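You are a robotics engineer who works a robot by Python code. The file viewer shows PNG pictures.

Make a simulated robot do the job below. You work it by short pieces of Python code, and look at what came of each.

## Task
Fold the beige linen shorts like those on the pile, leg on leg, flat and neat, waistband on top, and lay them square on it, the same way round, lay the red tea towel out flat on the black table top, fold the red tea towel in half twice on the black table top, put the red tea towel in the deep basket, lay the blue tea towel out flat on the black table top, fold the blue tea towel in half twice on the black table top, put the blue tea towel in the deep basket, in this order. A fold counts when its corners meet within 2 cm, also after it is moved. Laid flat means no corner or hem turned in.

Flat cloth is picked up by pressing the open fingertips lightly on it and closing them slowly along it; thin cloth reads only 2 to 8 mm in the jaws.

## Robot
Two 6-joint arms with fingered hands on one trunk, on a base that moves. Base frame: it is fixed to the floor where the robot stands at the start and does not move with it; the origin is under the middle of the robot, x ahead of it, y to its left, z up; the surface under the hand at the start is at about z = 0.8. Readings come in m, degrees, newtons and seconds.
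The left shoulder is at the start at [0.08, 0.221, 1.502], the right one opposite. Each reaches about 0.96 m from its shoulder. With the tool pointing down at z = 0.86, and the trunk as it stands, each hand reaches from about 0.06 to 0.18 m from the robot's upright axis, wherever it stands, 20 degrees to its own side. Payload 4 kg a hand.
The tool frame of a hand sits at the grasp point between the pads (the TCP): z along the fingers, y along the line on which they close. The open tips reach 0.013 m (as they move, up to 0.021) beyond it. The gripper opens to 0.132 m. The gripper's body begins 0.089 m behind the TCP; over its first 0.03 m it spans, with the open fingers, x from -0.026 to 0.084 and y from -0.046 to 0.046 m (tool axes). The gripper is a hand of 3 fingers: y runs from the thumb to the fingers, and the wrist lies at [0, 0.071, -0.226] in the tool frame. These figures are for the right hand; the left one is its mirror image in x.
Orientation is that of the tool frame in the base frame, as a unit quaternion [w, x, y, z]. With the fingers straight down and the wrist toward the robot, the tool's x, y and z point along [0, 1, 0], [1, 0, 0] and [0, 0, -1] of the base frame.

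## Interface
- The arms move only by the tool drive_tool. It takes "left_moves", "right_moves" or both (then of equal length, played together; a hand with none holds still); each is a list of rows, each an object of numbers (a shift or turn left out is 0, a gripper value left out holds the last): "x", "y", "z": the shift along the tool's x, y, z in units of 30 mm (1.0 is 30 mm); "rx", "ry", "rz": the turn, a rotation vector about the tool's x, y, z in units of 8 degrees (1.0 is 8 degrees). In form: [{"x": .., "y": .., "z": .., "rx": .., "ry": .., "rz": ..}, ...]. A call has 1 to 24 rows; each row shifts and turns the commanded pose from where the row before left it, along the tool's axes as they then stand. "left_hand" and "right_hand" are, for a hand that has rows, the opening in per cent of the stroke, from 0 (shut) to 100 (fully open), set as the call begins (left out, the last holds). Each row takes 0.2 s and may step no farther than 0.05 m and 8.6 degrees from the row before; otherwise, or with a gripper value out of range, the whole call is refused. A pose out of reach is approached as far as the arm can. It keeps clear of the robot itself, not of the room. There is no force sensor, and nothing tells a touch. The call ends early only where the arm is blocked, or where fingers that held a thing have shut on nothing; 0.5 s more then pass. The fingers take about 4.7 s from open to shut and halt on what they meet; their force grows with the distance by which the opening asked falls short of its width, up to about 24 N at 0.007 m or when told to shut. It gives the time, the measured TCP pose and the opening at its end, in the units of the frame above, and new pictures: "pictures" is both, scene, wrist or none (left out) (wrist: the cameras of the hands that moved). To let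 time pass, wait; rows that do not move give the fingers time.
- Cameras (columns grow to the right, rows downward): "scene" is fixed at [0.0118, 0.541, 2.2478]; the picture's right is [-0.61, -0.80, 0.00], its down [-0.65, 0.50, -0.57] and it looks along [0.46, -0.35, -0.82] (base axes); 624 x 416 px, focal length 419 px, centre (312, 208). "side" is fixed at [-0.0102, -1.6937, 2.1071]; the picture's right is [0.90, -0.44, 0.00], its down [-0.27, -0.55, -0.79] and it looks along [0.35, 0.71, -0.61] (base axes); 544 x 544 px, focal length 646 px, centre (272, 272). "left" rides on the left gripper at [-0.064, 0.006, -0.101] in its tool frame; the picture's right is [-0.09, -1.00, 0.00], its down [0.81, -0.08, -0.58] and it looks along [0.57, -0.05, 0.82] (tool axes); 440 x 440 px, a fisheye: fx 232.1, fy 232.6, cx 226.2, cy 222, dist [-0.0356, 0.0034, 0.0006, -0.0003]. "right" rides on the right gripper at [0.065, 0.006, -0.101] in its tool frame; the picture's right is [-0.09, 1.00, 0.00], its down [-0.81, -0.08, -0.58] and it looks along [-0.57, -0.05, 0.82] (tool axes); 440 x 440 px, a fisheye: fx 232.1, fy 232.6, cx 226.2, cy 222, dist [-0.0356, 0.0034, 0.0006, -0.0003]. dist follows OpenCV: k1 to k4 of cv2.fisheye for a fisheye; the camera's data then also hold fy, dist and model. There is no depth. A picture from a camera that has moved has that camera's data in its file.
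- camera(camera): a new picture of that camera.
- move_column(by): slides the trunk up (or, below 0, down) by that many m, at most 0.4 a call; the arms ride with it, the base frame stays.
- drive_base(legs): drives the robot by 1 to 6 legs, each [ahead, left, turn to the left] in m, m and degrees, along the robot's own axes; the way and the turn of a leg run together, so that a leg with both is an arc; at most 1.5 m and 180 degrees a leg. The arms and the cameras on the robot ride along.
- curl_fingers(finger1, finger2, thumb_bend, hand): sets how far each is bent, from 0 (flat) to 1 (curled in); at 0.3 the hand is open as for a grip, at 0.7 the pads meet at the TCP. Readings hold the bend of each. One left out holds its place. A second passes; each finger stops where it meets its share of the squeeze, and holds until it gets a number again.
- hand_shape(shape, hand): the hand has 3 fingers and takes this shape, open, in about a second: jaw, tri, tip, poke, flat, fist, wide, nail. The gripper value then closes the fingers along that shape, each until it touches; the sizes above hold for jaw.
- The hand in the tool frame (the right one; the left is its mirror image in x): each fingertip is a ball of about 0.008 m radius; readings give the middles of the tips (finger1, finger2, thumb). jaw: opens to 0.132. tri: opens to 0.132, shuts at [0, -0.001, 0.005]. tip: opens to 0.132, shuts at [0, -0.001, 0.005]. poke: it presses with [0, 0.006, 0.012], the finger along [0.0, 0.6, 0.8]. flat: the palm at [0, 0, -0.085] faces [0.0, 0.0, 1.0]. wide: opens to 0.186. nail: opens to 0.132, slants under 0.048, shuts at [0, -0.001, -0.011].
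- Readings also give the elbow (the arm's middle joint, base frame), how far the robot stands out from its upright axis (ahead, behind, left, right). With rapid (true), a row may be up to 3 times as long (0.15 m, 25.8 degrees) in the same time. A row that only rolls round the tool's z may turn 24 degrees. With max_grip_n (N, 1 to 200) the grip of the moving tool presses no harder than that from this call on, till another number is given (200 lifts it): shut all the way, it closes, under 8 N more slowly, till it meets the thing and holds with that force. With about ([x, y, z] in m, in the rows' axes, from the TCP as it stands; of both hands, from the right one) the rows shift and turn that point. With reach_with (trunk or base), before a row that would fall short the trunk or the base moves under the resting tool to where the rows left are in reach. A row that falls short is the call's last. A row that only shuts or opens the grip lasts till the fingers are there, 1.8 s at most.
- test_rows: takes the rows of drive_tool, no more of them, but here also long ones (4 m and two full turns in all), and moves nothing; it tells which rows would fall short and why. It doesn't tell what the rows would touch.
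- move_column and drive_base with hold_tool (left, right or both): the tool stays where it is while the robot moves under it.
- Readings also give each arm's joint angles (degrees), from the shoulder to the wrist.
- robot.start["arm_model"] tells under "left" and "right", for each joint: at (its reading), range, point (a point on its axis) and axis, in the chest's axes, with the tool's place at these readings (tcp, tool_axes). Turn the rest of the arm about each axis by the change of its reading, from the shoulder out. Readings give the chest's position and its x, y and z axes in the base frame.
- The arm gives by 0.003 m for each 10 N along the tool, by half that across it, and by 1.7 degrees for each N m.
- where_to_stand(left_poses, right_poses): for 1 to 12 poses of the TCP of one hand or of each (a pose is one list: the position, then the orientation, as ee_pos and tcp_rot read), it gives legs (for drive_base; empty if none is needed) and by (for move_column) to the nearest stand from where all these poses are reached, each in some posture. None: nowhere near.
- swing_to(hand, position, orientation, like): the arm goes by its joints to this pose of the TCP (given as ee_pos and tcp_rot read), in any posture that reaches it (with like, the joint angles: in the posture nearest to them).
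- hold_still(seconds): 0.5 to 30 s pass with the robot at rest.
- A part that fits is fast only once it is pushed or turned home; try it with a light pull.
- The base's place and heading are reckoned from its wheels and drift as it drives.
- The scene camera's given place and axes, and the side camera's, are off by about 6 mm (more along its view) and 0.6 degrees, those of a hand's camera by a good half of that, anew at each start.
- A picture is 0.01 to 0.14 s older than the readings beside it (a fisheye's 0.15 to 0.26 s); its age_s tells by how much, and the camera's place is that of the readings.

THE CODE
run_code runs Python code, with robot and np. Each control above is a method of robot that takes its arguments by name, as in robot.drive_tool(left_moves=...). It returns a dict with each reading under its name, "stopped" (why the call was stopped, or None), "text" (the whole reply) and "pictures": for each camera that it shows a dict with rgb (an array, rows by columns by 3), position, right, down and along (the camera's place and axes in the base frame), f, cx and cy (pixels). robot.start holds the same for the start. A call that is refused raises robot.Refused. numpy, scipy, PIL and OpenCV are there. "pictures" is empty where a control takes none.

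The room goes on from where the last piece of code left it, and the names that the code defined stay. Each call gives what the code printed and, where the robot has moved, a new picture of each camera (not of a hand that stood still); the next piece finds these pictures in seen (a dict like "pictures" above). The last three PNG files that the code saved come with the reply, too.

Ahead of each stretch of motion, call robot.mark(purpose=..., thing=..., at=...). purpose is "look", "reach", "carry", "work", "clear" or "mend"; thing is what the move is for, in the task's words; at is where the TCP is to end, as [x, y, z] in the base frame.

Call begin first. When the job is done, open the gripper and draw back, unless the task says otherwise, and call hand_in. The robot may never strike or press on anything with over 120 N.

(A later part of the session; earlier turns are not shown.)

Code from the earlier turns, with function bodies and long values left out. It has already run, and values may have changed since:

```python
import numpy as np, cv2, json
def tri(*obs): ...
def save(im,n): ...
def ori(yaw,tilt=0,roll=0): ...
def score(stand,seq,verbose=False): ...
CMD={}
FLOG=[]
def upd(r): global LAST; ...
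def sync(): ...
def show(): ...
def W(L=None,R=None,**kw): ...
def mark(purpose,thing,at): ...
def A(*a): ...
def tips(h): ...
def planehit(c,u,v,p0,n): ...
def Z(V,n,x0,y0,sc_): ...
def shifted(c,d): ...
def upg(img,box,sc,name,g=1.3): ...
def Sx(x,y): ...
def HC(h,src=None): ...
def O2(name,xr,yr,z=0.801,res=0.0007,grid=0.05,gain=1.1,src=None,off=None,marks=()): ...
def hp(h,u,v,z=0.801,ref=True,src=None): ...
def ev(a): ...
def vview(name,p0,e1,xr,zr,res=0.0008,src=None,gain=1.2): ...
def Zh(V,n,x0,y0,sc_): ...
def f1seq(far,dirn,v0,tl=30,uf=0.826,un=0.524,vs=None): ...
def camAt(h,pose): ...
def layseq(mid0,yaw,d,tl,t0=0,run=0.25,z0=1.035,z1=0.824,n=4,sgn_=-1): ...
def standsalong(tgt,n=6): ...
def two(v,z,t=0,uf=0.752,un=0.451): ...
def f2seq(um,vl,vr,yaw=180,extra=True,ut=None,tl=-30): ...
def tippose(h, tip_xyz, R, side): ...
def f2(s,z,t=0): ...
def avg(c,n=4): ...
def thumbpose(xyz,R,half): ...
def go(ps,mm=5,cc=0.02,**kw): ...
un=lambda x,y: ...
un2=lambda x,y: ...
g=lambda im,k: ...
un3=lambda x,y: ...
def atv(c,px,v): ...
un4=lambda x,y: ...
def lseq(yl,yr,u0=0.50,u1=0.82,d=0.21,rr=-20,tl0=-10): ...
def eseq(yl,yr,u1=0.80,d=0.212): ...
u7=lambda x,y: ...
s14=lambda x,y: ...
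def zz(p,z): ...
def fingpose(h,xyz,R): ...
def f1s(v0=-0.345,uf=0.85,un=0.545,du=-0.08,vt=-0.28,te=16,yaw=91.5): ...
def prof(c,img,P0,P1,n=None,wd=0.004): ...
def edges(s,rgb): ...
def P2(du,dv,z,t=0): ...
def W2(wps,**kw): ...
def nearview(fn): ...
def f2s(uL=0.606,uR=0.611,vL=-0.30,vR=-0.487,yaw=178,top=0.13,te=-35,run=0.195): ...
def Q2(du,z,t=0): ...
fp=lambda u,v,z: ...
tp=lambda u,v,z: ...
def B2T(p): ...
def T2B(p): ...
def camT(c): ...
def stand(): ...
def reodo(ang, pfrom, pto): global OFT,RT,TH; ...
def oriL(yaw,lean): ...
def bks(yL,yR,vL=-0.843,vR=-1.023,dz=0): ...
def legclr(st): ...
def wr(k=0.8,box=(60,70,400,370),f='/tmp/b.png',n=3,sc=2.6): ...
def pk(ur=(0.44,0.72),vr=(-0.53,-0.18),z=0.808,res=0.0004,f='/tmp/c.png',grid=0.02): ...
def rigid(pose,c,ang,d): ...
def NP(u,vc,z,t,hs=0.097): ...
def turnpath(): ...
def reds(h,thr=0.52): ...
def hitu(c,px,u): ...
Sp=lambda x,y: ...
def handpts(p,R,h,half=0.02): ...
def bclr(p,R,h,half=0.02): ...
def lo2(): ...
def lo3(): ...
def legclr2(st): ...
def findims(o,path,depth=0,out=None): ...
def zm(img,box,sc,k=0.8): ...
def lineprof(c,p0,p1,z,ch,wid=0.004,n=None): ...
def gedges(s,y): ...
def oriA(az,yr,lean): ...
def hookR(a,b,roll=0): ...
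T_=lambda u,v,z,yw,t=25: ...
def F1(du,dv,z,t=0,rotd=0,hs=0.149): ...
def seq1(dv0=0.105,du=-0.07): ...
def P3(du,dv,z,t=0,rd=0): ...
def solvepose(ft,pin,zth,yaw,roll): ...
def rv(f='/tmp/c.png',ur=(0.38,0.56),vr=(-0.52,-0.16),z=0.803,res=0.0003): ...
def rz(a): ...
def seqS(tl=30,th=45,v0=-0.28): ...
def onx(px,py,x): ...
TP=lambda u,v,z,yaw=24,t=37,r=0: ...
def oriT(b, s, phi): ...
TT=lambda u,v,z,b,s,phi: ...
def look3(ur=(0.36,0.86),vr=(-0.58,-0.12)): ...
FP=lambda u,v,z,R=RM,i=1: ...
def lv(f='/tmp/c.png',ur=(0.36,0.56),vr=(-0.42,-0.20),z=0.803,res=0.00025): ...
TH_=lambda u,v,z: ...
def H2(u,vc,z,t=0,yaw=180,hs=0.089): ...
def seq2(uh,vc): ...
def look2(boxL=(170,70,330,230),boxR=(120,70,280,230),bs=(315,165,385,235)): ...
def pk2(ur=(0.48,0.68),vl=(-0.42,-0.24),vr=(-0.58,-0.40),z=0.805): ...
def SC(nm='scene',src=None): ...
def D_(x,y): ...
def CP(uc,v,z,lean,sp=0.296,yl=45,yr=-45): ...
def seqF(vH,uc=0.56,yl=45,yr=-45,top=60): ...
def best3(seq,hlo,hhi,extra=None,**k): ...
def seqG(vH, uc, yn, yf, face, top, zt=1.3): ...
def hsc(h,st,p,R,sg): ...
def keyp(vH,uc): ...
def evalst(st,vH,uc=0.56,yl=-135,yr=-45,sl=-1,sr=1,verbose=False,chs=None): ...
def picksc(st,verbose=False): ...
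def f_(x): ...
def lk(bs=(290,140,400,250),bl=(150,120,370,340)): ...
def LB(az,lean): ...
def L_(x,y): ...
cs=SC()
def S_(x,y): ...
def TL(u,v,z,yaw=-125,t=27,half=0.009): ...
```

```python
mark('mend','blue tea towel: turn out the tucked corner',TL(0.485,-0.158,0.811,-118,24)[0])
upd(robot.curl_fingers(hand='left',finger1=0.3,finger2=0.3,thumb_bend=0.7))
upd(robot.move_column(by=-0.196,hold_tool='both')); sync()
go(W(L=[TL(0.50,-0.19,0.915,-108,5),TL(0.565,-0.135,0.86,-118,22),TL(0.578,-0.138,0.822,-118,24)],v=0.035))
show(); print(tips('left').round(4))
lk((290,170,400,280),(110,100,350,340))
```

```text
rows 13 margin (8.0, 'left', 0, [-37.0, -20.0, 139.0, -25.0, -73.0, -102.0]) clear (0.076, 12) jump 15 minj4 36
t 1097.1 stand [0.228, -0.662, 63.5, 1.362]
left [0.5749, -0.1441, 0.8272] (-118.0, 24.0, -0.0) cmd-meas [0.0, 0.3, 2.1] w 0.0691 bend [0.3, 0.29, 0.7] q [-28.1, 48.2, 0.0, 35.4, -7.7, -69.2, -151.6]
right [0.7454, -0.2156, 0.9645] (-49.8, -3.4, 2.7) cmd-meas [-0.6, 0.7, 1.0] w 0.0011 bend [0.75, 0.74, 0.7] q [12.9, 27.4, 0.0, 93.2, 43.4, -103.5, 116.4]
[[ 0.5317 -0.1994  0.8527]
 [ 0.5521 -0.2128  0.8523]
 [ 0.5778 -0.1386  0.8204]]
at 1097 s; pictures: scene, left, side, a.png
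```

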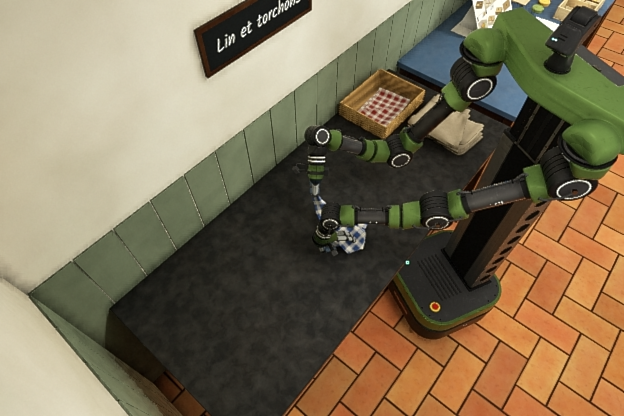

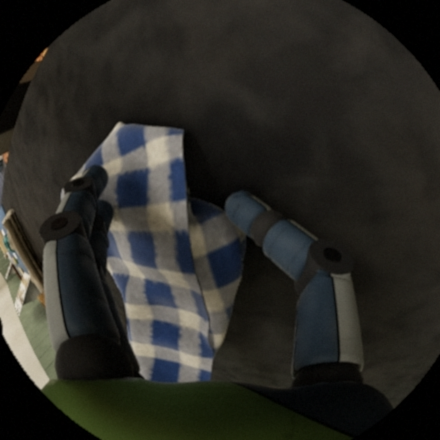

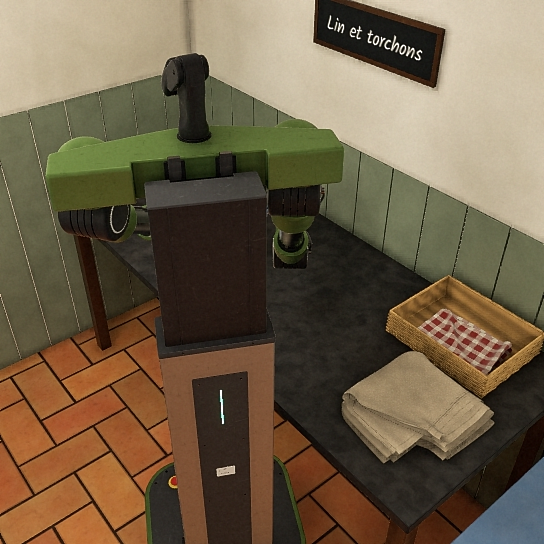

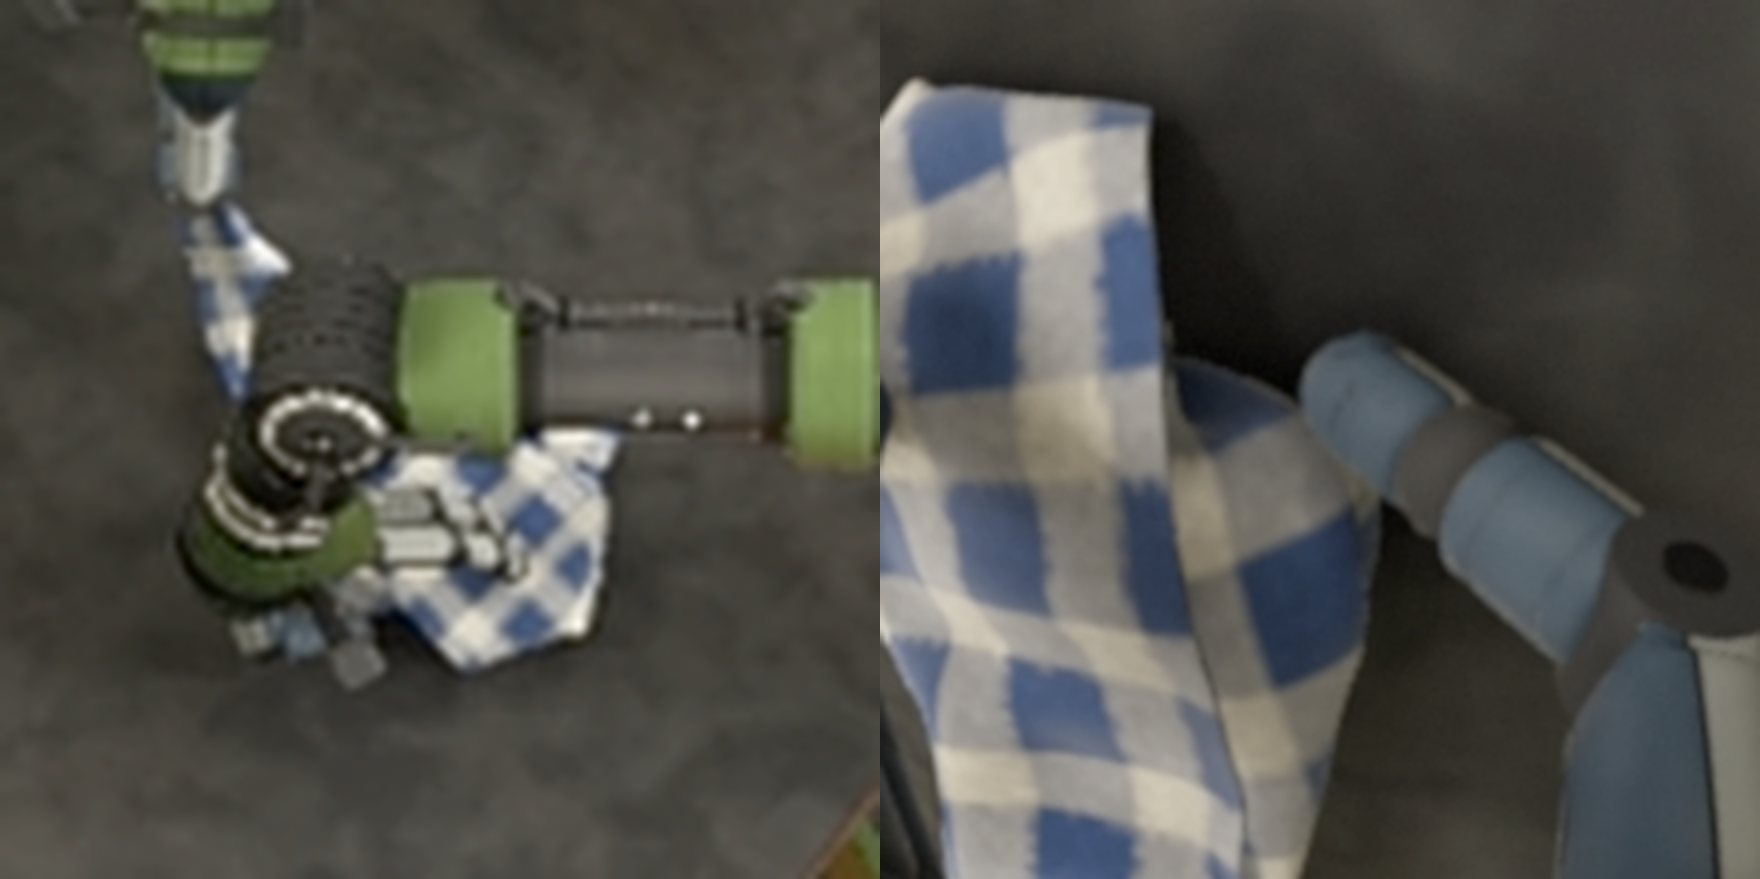

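```python
seen['left']=avg('left',8)
save(np.hstack([O2('left',(0.47,0.65),(-0.27,-0.10),z=z,res=0.00022,grid=0.02,gain=1.8,marks=[tips('left')[2],(0.545,-0.194)]) for z in(0.808,0.828)]),'/tmp/c.png')
```

```text
at 1097 s; pictures: c.png
```

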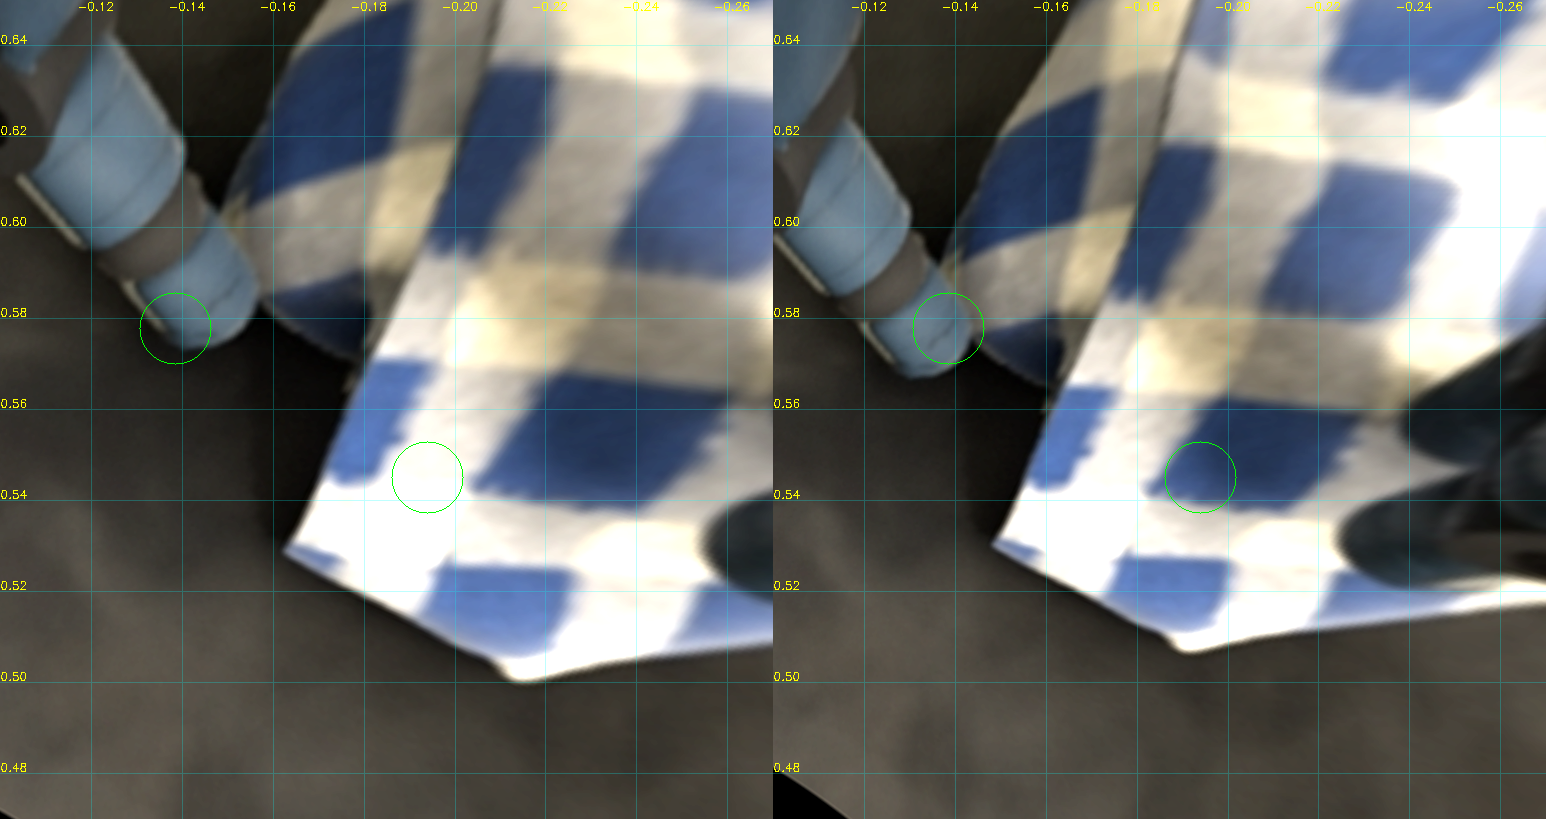

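```python
k=(-118,24)
go(W(L=[TL(0.562,-0.146,0.8135,*k),TL(0.557,-0.175,0.813,*k),TL(0.553,-0.197,0.8118,*k)],v=0.012))
print(tips('left').round(4)); im1=avg('left',3)['rgb']
go(W(L=[TL(0.520,-0.180,0.8112,*k)],v=0.01))
print(tips('left').round(4)); im2=avg('left',3)['rgb']
save(np.hstack([zm(i,(100,80,320,300),4,0.7) for i in(im1,im2)]),'/tmp/a.png')
```

```text
rows 8 margin (19.7, 'left', 1, [-28.0, 43.0, 42.0, -7.0, -72.0, -152.0]) clear (0.078, 6) jump 4 minj4 38
[[ 0.5066 -0.2592  0.8428]
 [ 0.527  -0.2726  0.8424]
 [ 0.5527 -0.1983  0.8105]]
rows 6 margin (18.9, 'left', 5, [-28.0, 30.0, 65.0, -7.0, -81.0, -153.0]) clear (0.082, 0) jump 1 minj4 60
[[ 0.4747 -0.2418  0.8426]
 [ 0.4951 -0.2552  0.8422]
 [ 0.5208 -0.181   0.8103]]
at 1101 s; pictures: scene, left, side, a.png
```

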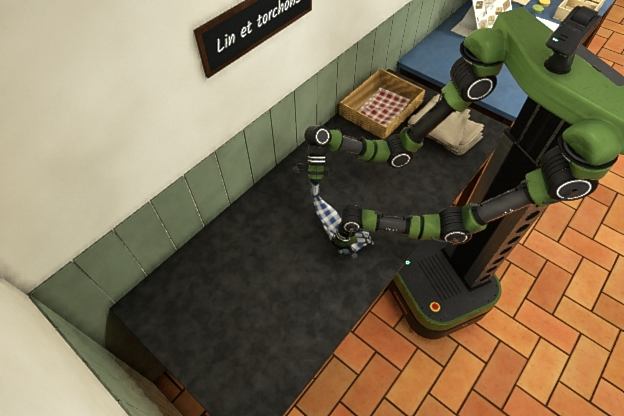

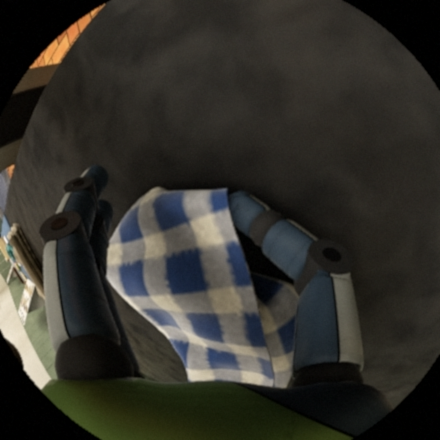

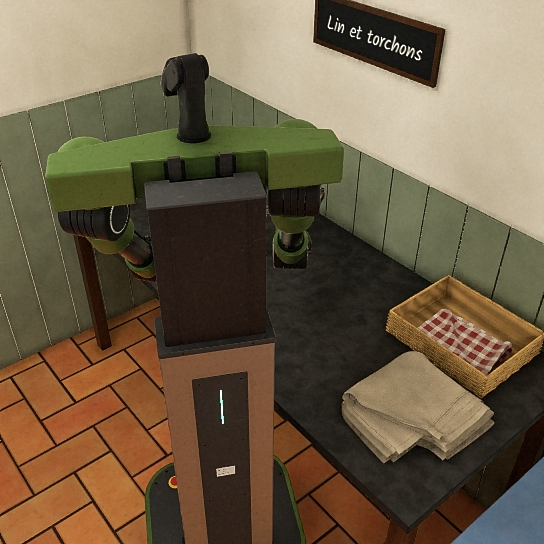

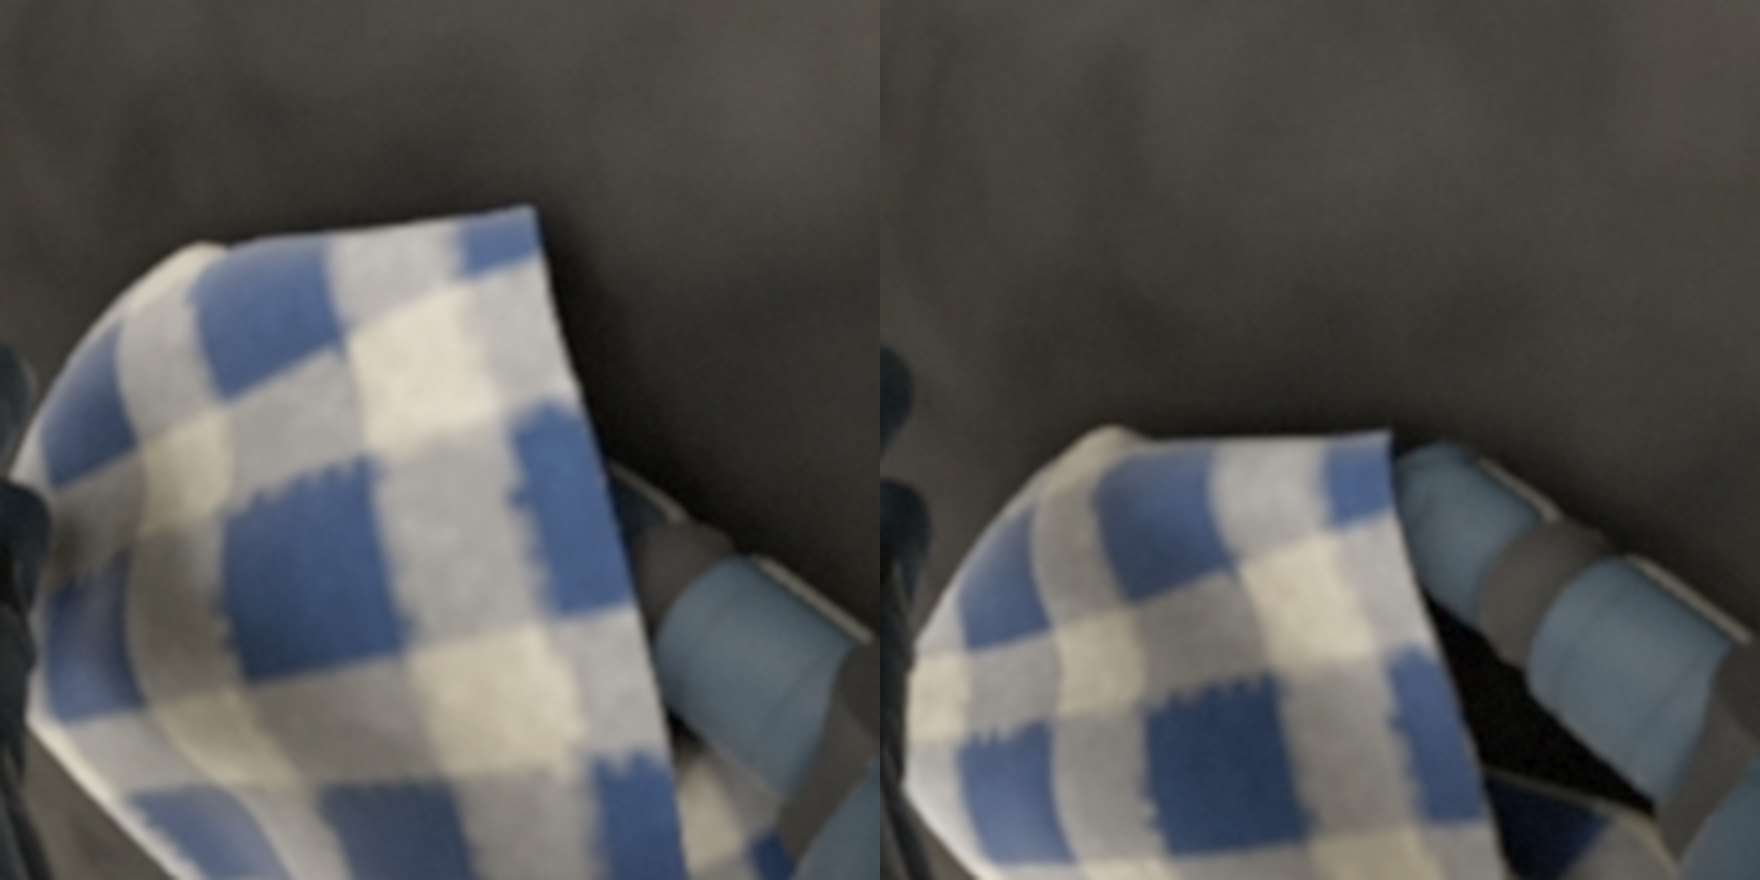

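```python
lk((315,205,385,275),(120,130,300,310))
seen['right']=avg('right',8)
save(zm(seen['right']['rgb'],(100,160,240,300),6,0.7),'/tmp/b.png')
print(HC('left')['position'])
save(np.hstack([O2('left',(0.45,0.63),(-0.29,-0.12),z=z,res=0.00022,grid=0.02,gain=1.8,marks=[tips('left')[2]]) for z in(0.808,0.828)]),'/tmp/c.png')
```

```text
[ 0.47982135 -0.12394023  0.91168694]
at 1101 s; pictures: a.png, b.png, c.png
```

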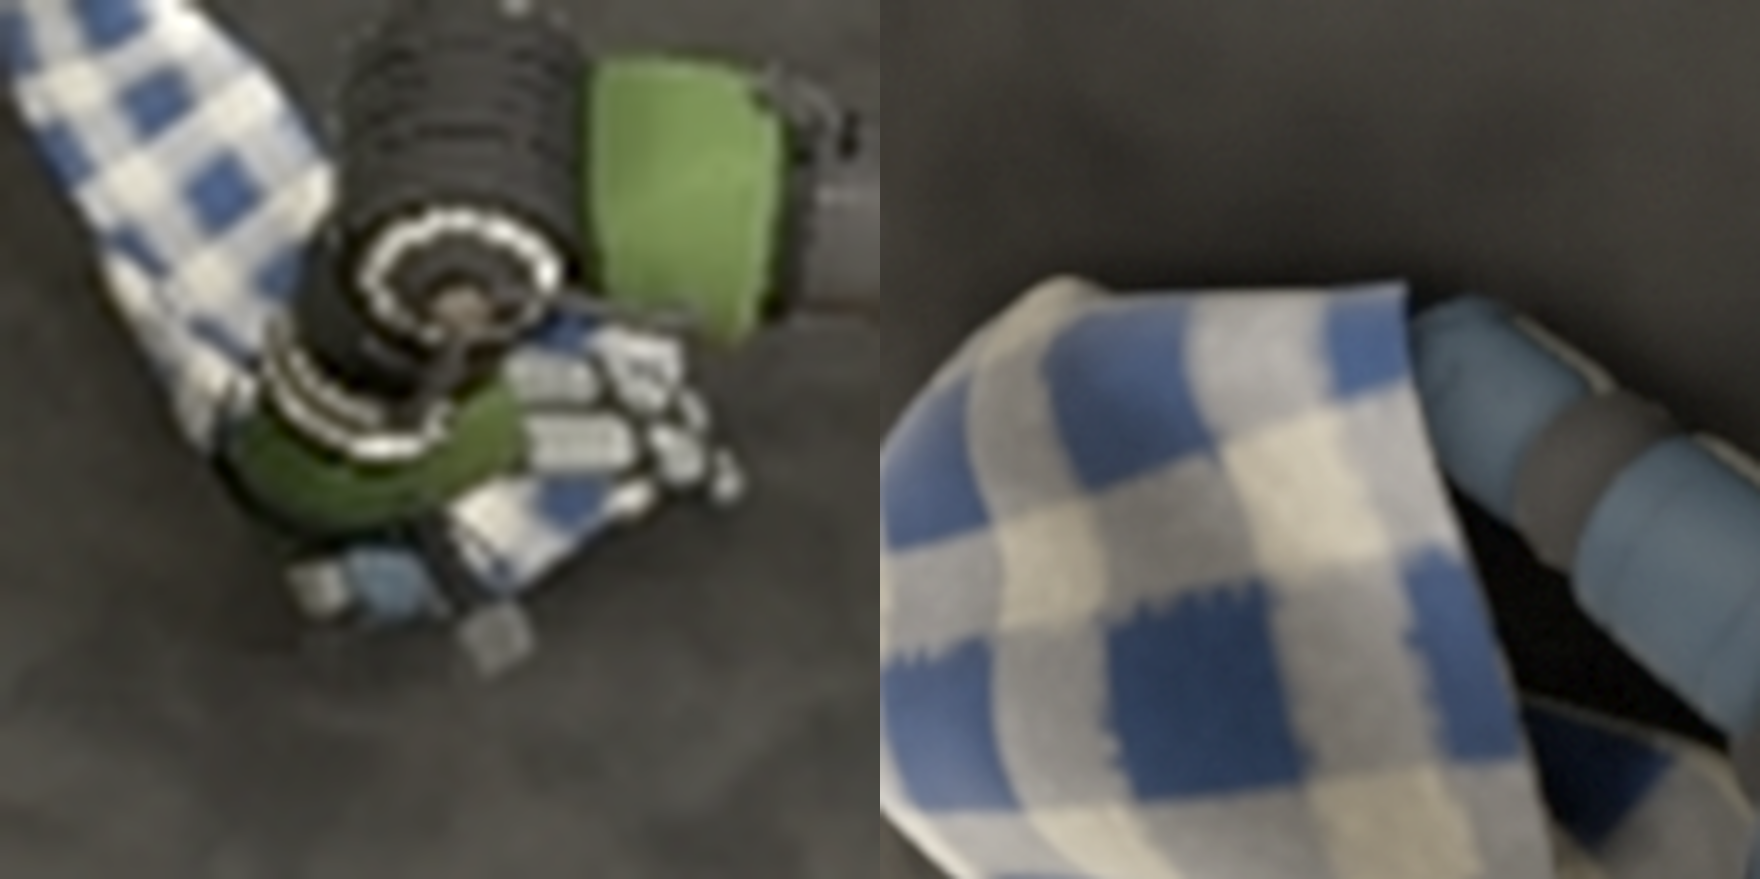

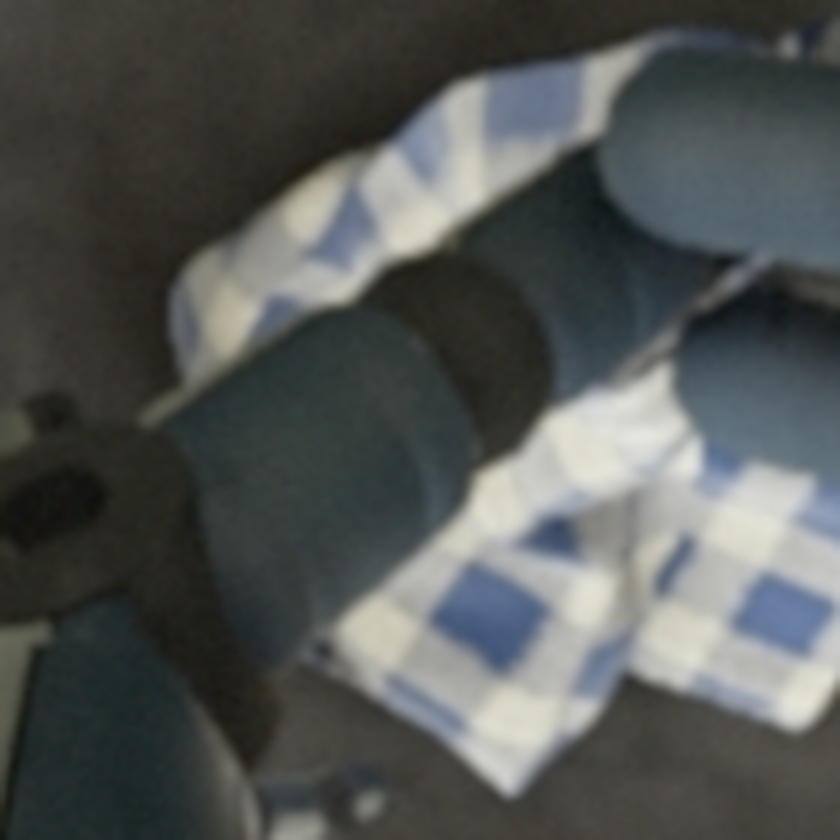

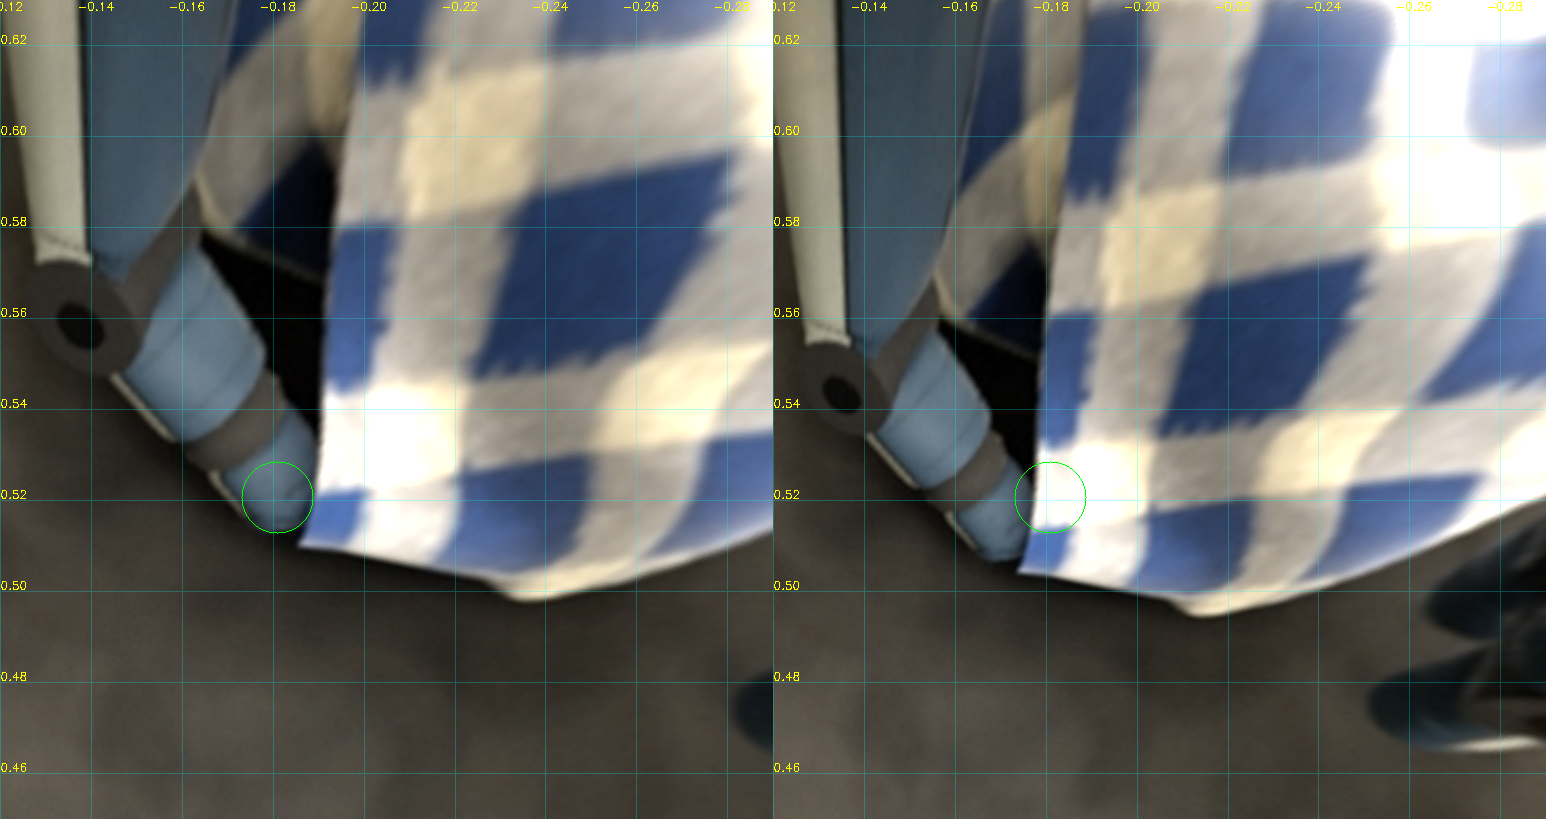

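```python
k=(-114,35)
go(W(L=[TL(0.546,-0.176,0.8125,*k),TL(0.548,-0.200,0.8120,*k),TL(0.543,-0.220,0.8115,*k)],v=0.012))
print(tips('left').round(4)); im1=avg('left',3)['rgb']
go(W(L=[TL(0.505,-0.214,0.8112,*k)],v=0.01))
print(tips('left').round(4)); im2=avg('left',3)['rgb']
save(np.hstack([zm(i,(100,80,320,300),4,0.7) for i in(im1,im2)]),'/tmp/a.png')
```

```text
rows 8 margin (19.3, 'left', 0, [-28.0, 32.0, 61.0, -6.0, -81.0, -153.0]) clear (0.079, 6) jump 14 minj4 38
[[ 0.5049 -0.2783  0.856 ]
 [ 0.5262 -0.2902  0.8561]
 [ 0.5436 -0.2211  0.8101]]
rows 6 margin (22.1, 'left', 5, [-28.0, 32.0, 61.0, -2.0, -89.0, -150.0]) clear (0.083, 0) jump 2 minj4 52
[[ 0.4675 -0.2719  0.8566]
 [ 0.4888 -0.2839  0.8566]
 [ 0.5061 -0.2151  0.8102]]
at 1105 s; pictures: scene, left, side, a.png
```

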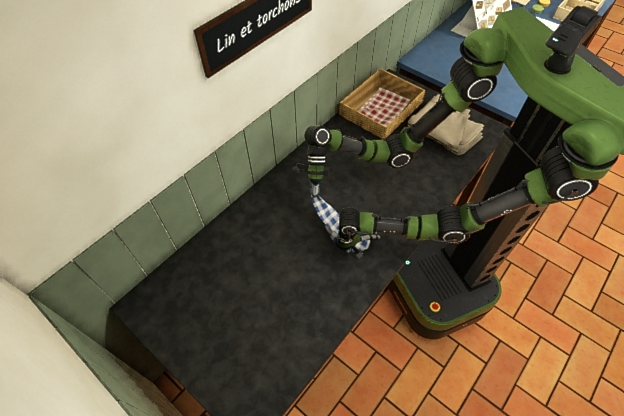

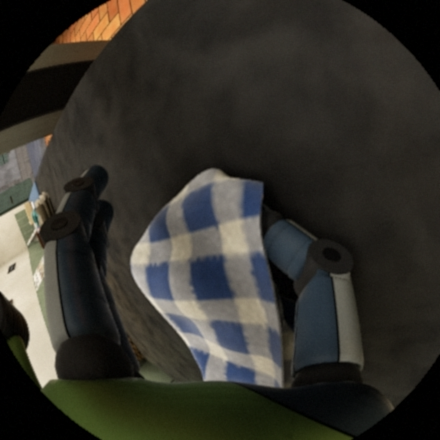

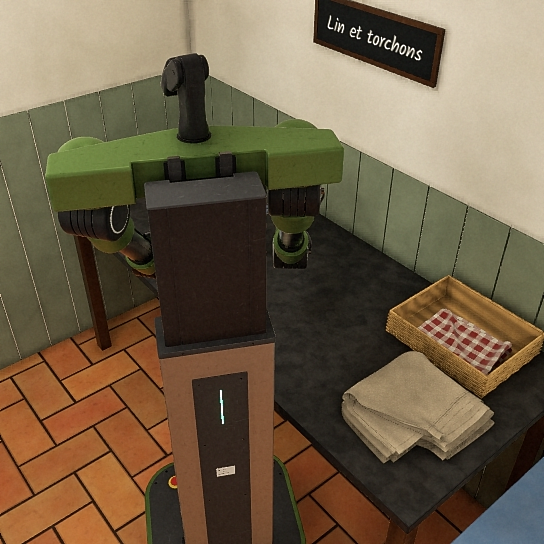

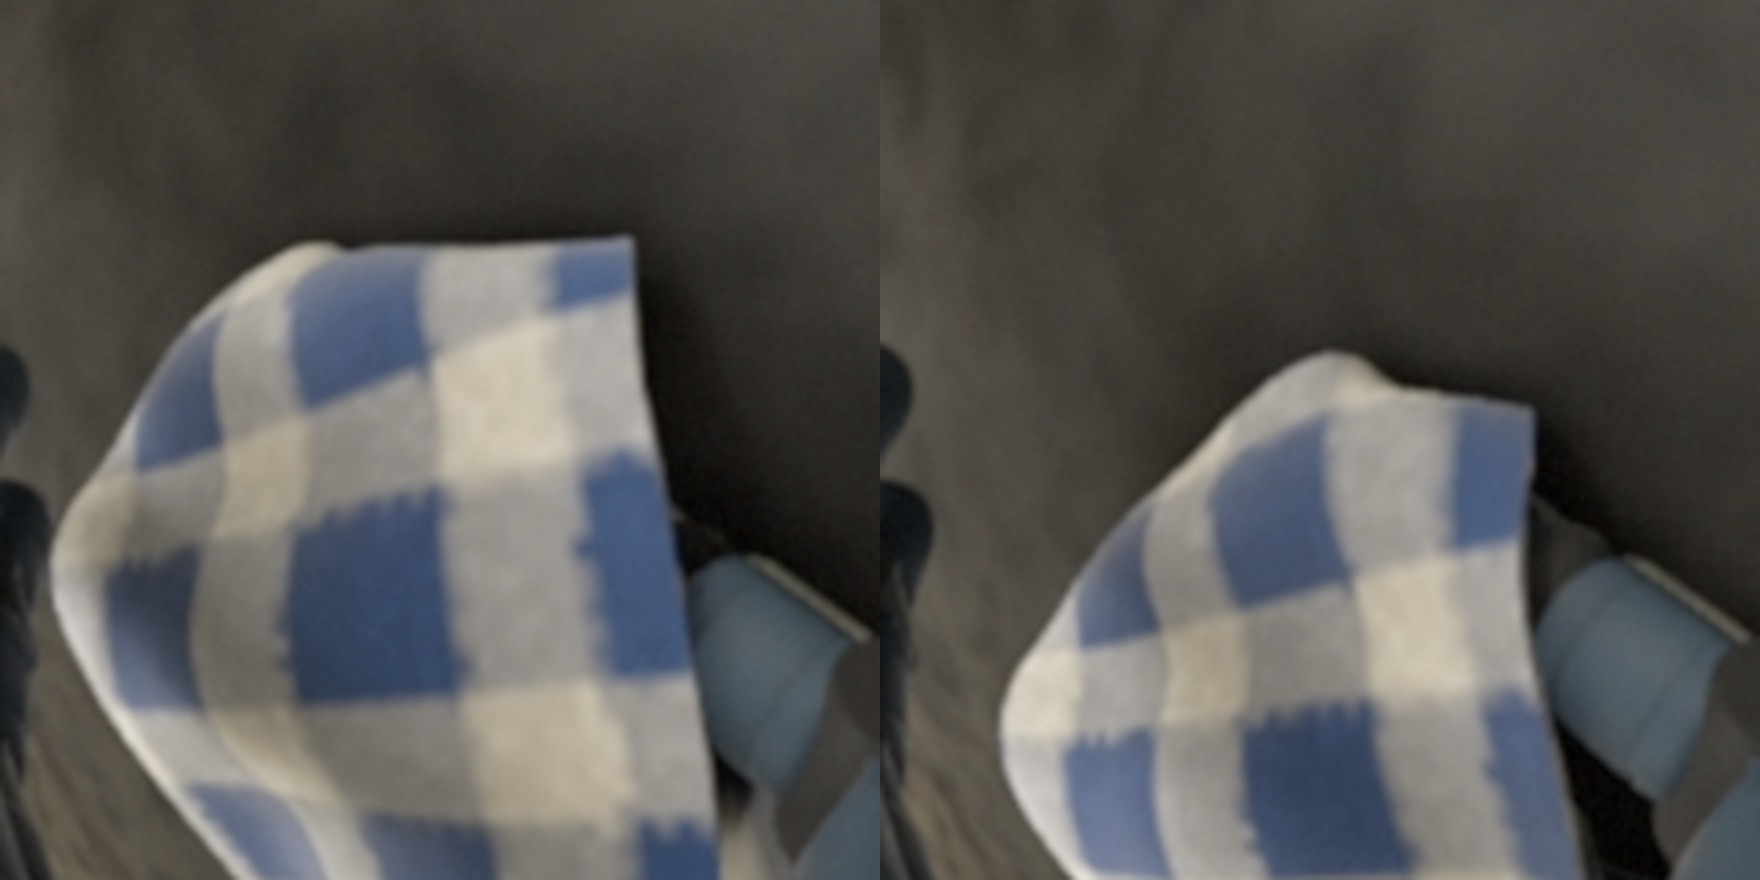

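```python
go(W(L=[TL(0.482,-0.210,0.8112,*k)],v=0.008)); im1=avg('left',3)['rgb']
go(W(L=[TL(0.458,-0.205,0.8112,*k)],v=0.008))
print(tips('left').round(4)); im2=avg('left',3)['rgb']; show()
save(np.hstack([zm(i,(100,100,320,320),4,0.7) for i in(im1,im2)]),'/tmp/a.png')
```

```text
rows 5 margin (20.3, 'left', 4, [-26.0, 29.0, 66.0, -2.0, -91.0, -152.0]) clear (0.119, 0) jump 1 minj4 62
rows 5 margin (18.2, 'left', 4, [-24.0, 26.0, 71.0, -2.0, -92.0, -154.0]) clear (0.142, 0) jump 1 minj4 67
[[ 0.4197 -0.2631  0.8563]
 [ 0.441  -0.2751  0.8563]
 [ 0.4588 -0.2061  0.8091]]
t 1107.6 stand [0.228, -0.662, 63.5, 1.362]
left [0.4562, -0.2106, 0.8178] (-113.9, 35.2, -0.0) cmd-meas [-0.3, 0.9, 1.8] w 0.0685 bend [0.3, 0.29, 0.7] q [-24.0, 26.4, 0.0, 70.2, -2.2, -92.2, -153.6]
right [0.7453, -0.2156, 0.9646] (-49.8, -3.3, 2.7) cmd-meas [-0.5, 0.7, 0.9] w 0.0011 bend [0.75, 0.74, 0.7] q [12.9, 27.4, 0.0, 93.1, 43.3, -103.4, 116.3]
at 1108 s; pictures: scene, left, side, a.png
```

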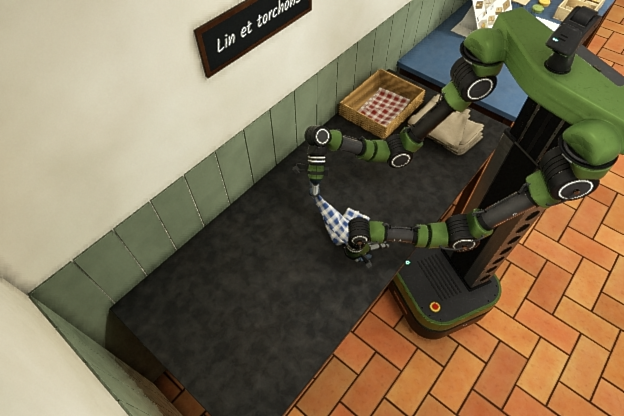

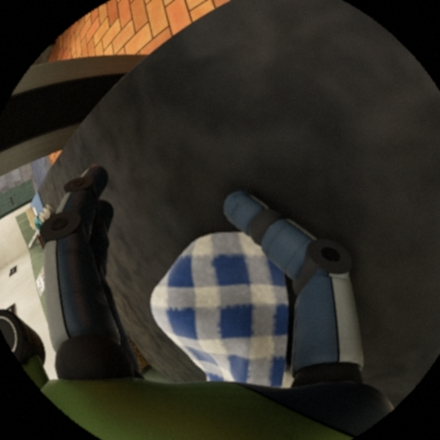

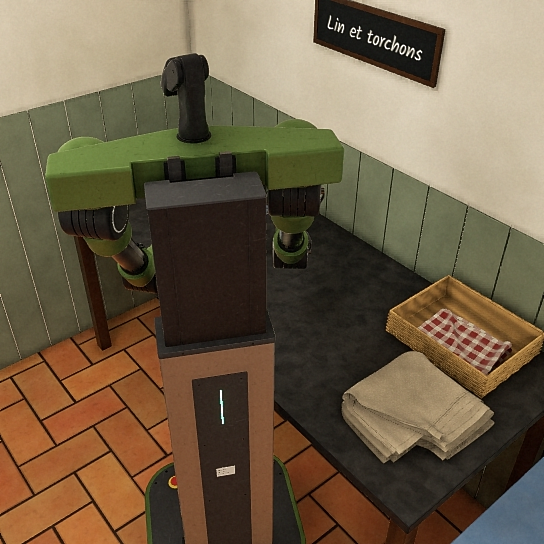

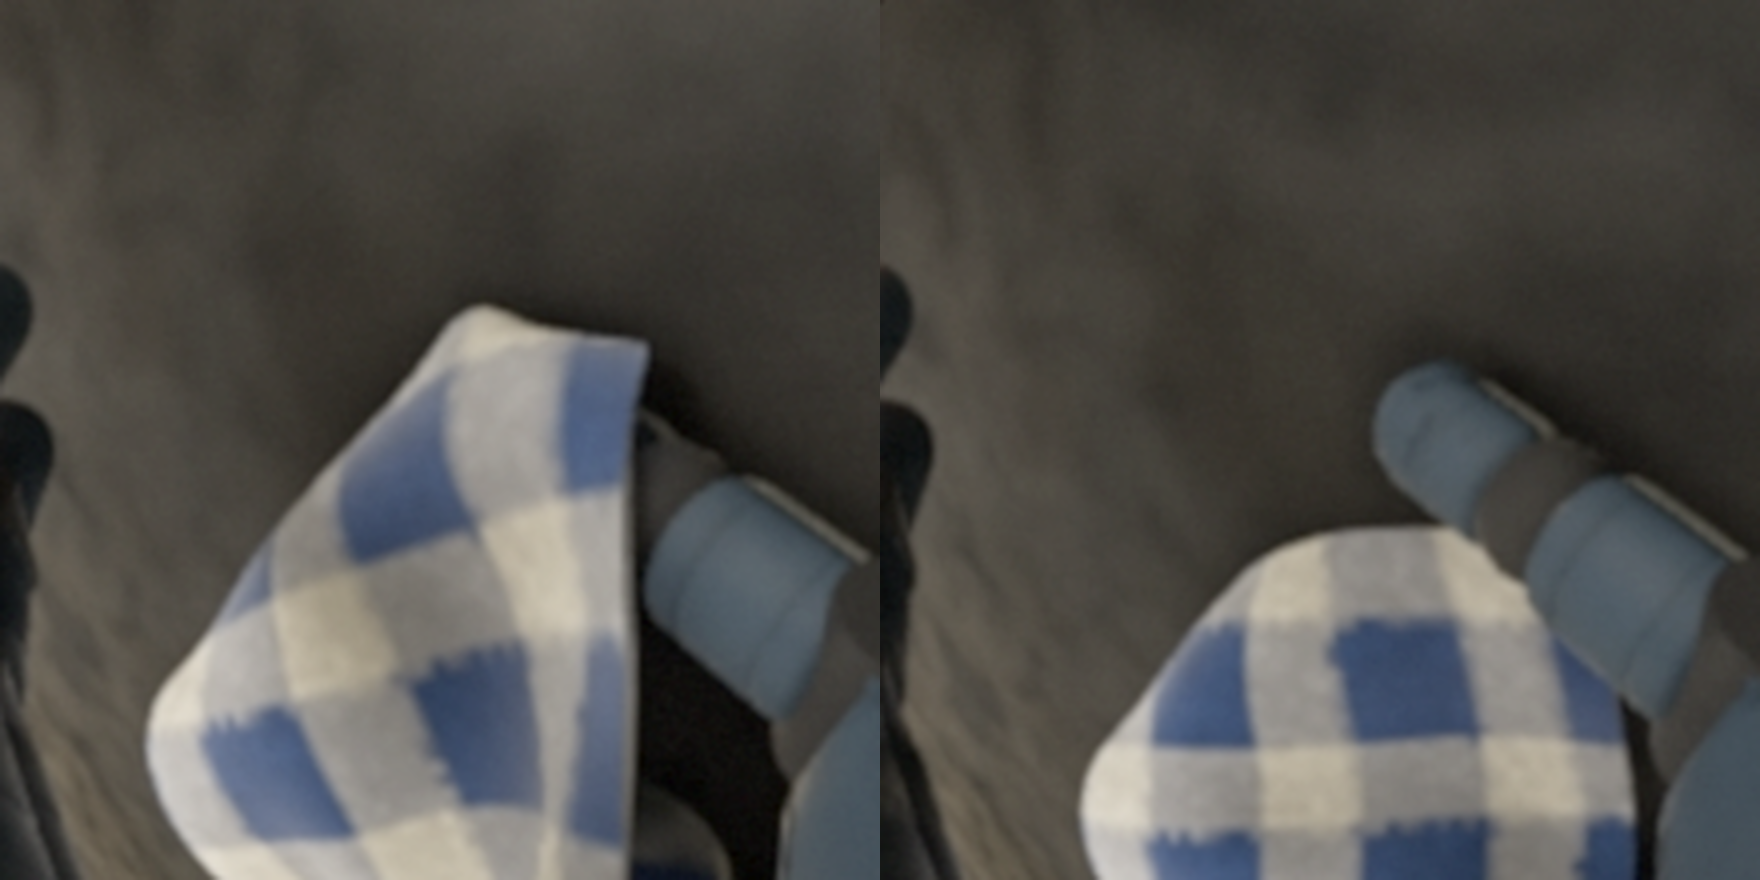

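```python
mark('mend','blue tea towel: take its near hem corner',A(0.51,-0.205,0.815))
go(W(L=[(A(0.455,-0.208,0.85),ori(-116,28)),(A(0.50,-0.205,0.885),ori(-128,0))],v=0.02),lh=28)
upd(robot.hold_still(seconds=1.0))
show()
lk((315,205,385,275),(120,90,320,290))
save(np.hstack([O2('left',(0.44,0.62),(-0.29,-0.12),z=z,res=0.00022,grid=0.02,gain=1.5,marks=tips('left')) for z in(0.804,0.82)]),'/tmp/c.png')
```

```text
rows 8 margin (12.2, 'left', 7, [-33.0, 13.0, 100.0, -14.0, -76.0, -160.0]) clear (0.151, 7) jump 6 minj4 74
t 1110.8 stand [0.228, -0.662, 63.5, 1.362]
left [0.4999, -0.2061, 0.8834] (-128.1, 0.1, 0.0) cmd-meas [0.1, 1.1, 1.6] w 0.0384 bend [0.59, 0.58, 0.58] q [-33.1, 13.7, 0.0, 100.2, -14.0, -76.2, -159.8]
right [0.7453, -0.2156, 0.9645] (-49.8, -3.3, 2.7) cmd-meas [-0.5, 0.7, 1.0] w 0.0011 bend [0.75, 0.74, 0.7] q [12.9, 27.4, 0.0, 93.0, 43.3, -103.4, 116.3]
at 1111 s; pictures: scene, left, side, a.png, c.png
```

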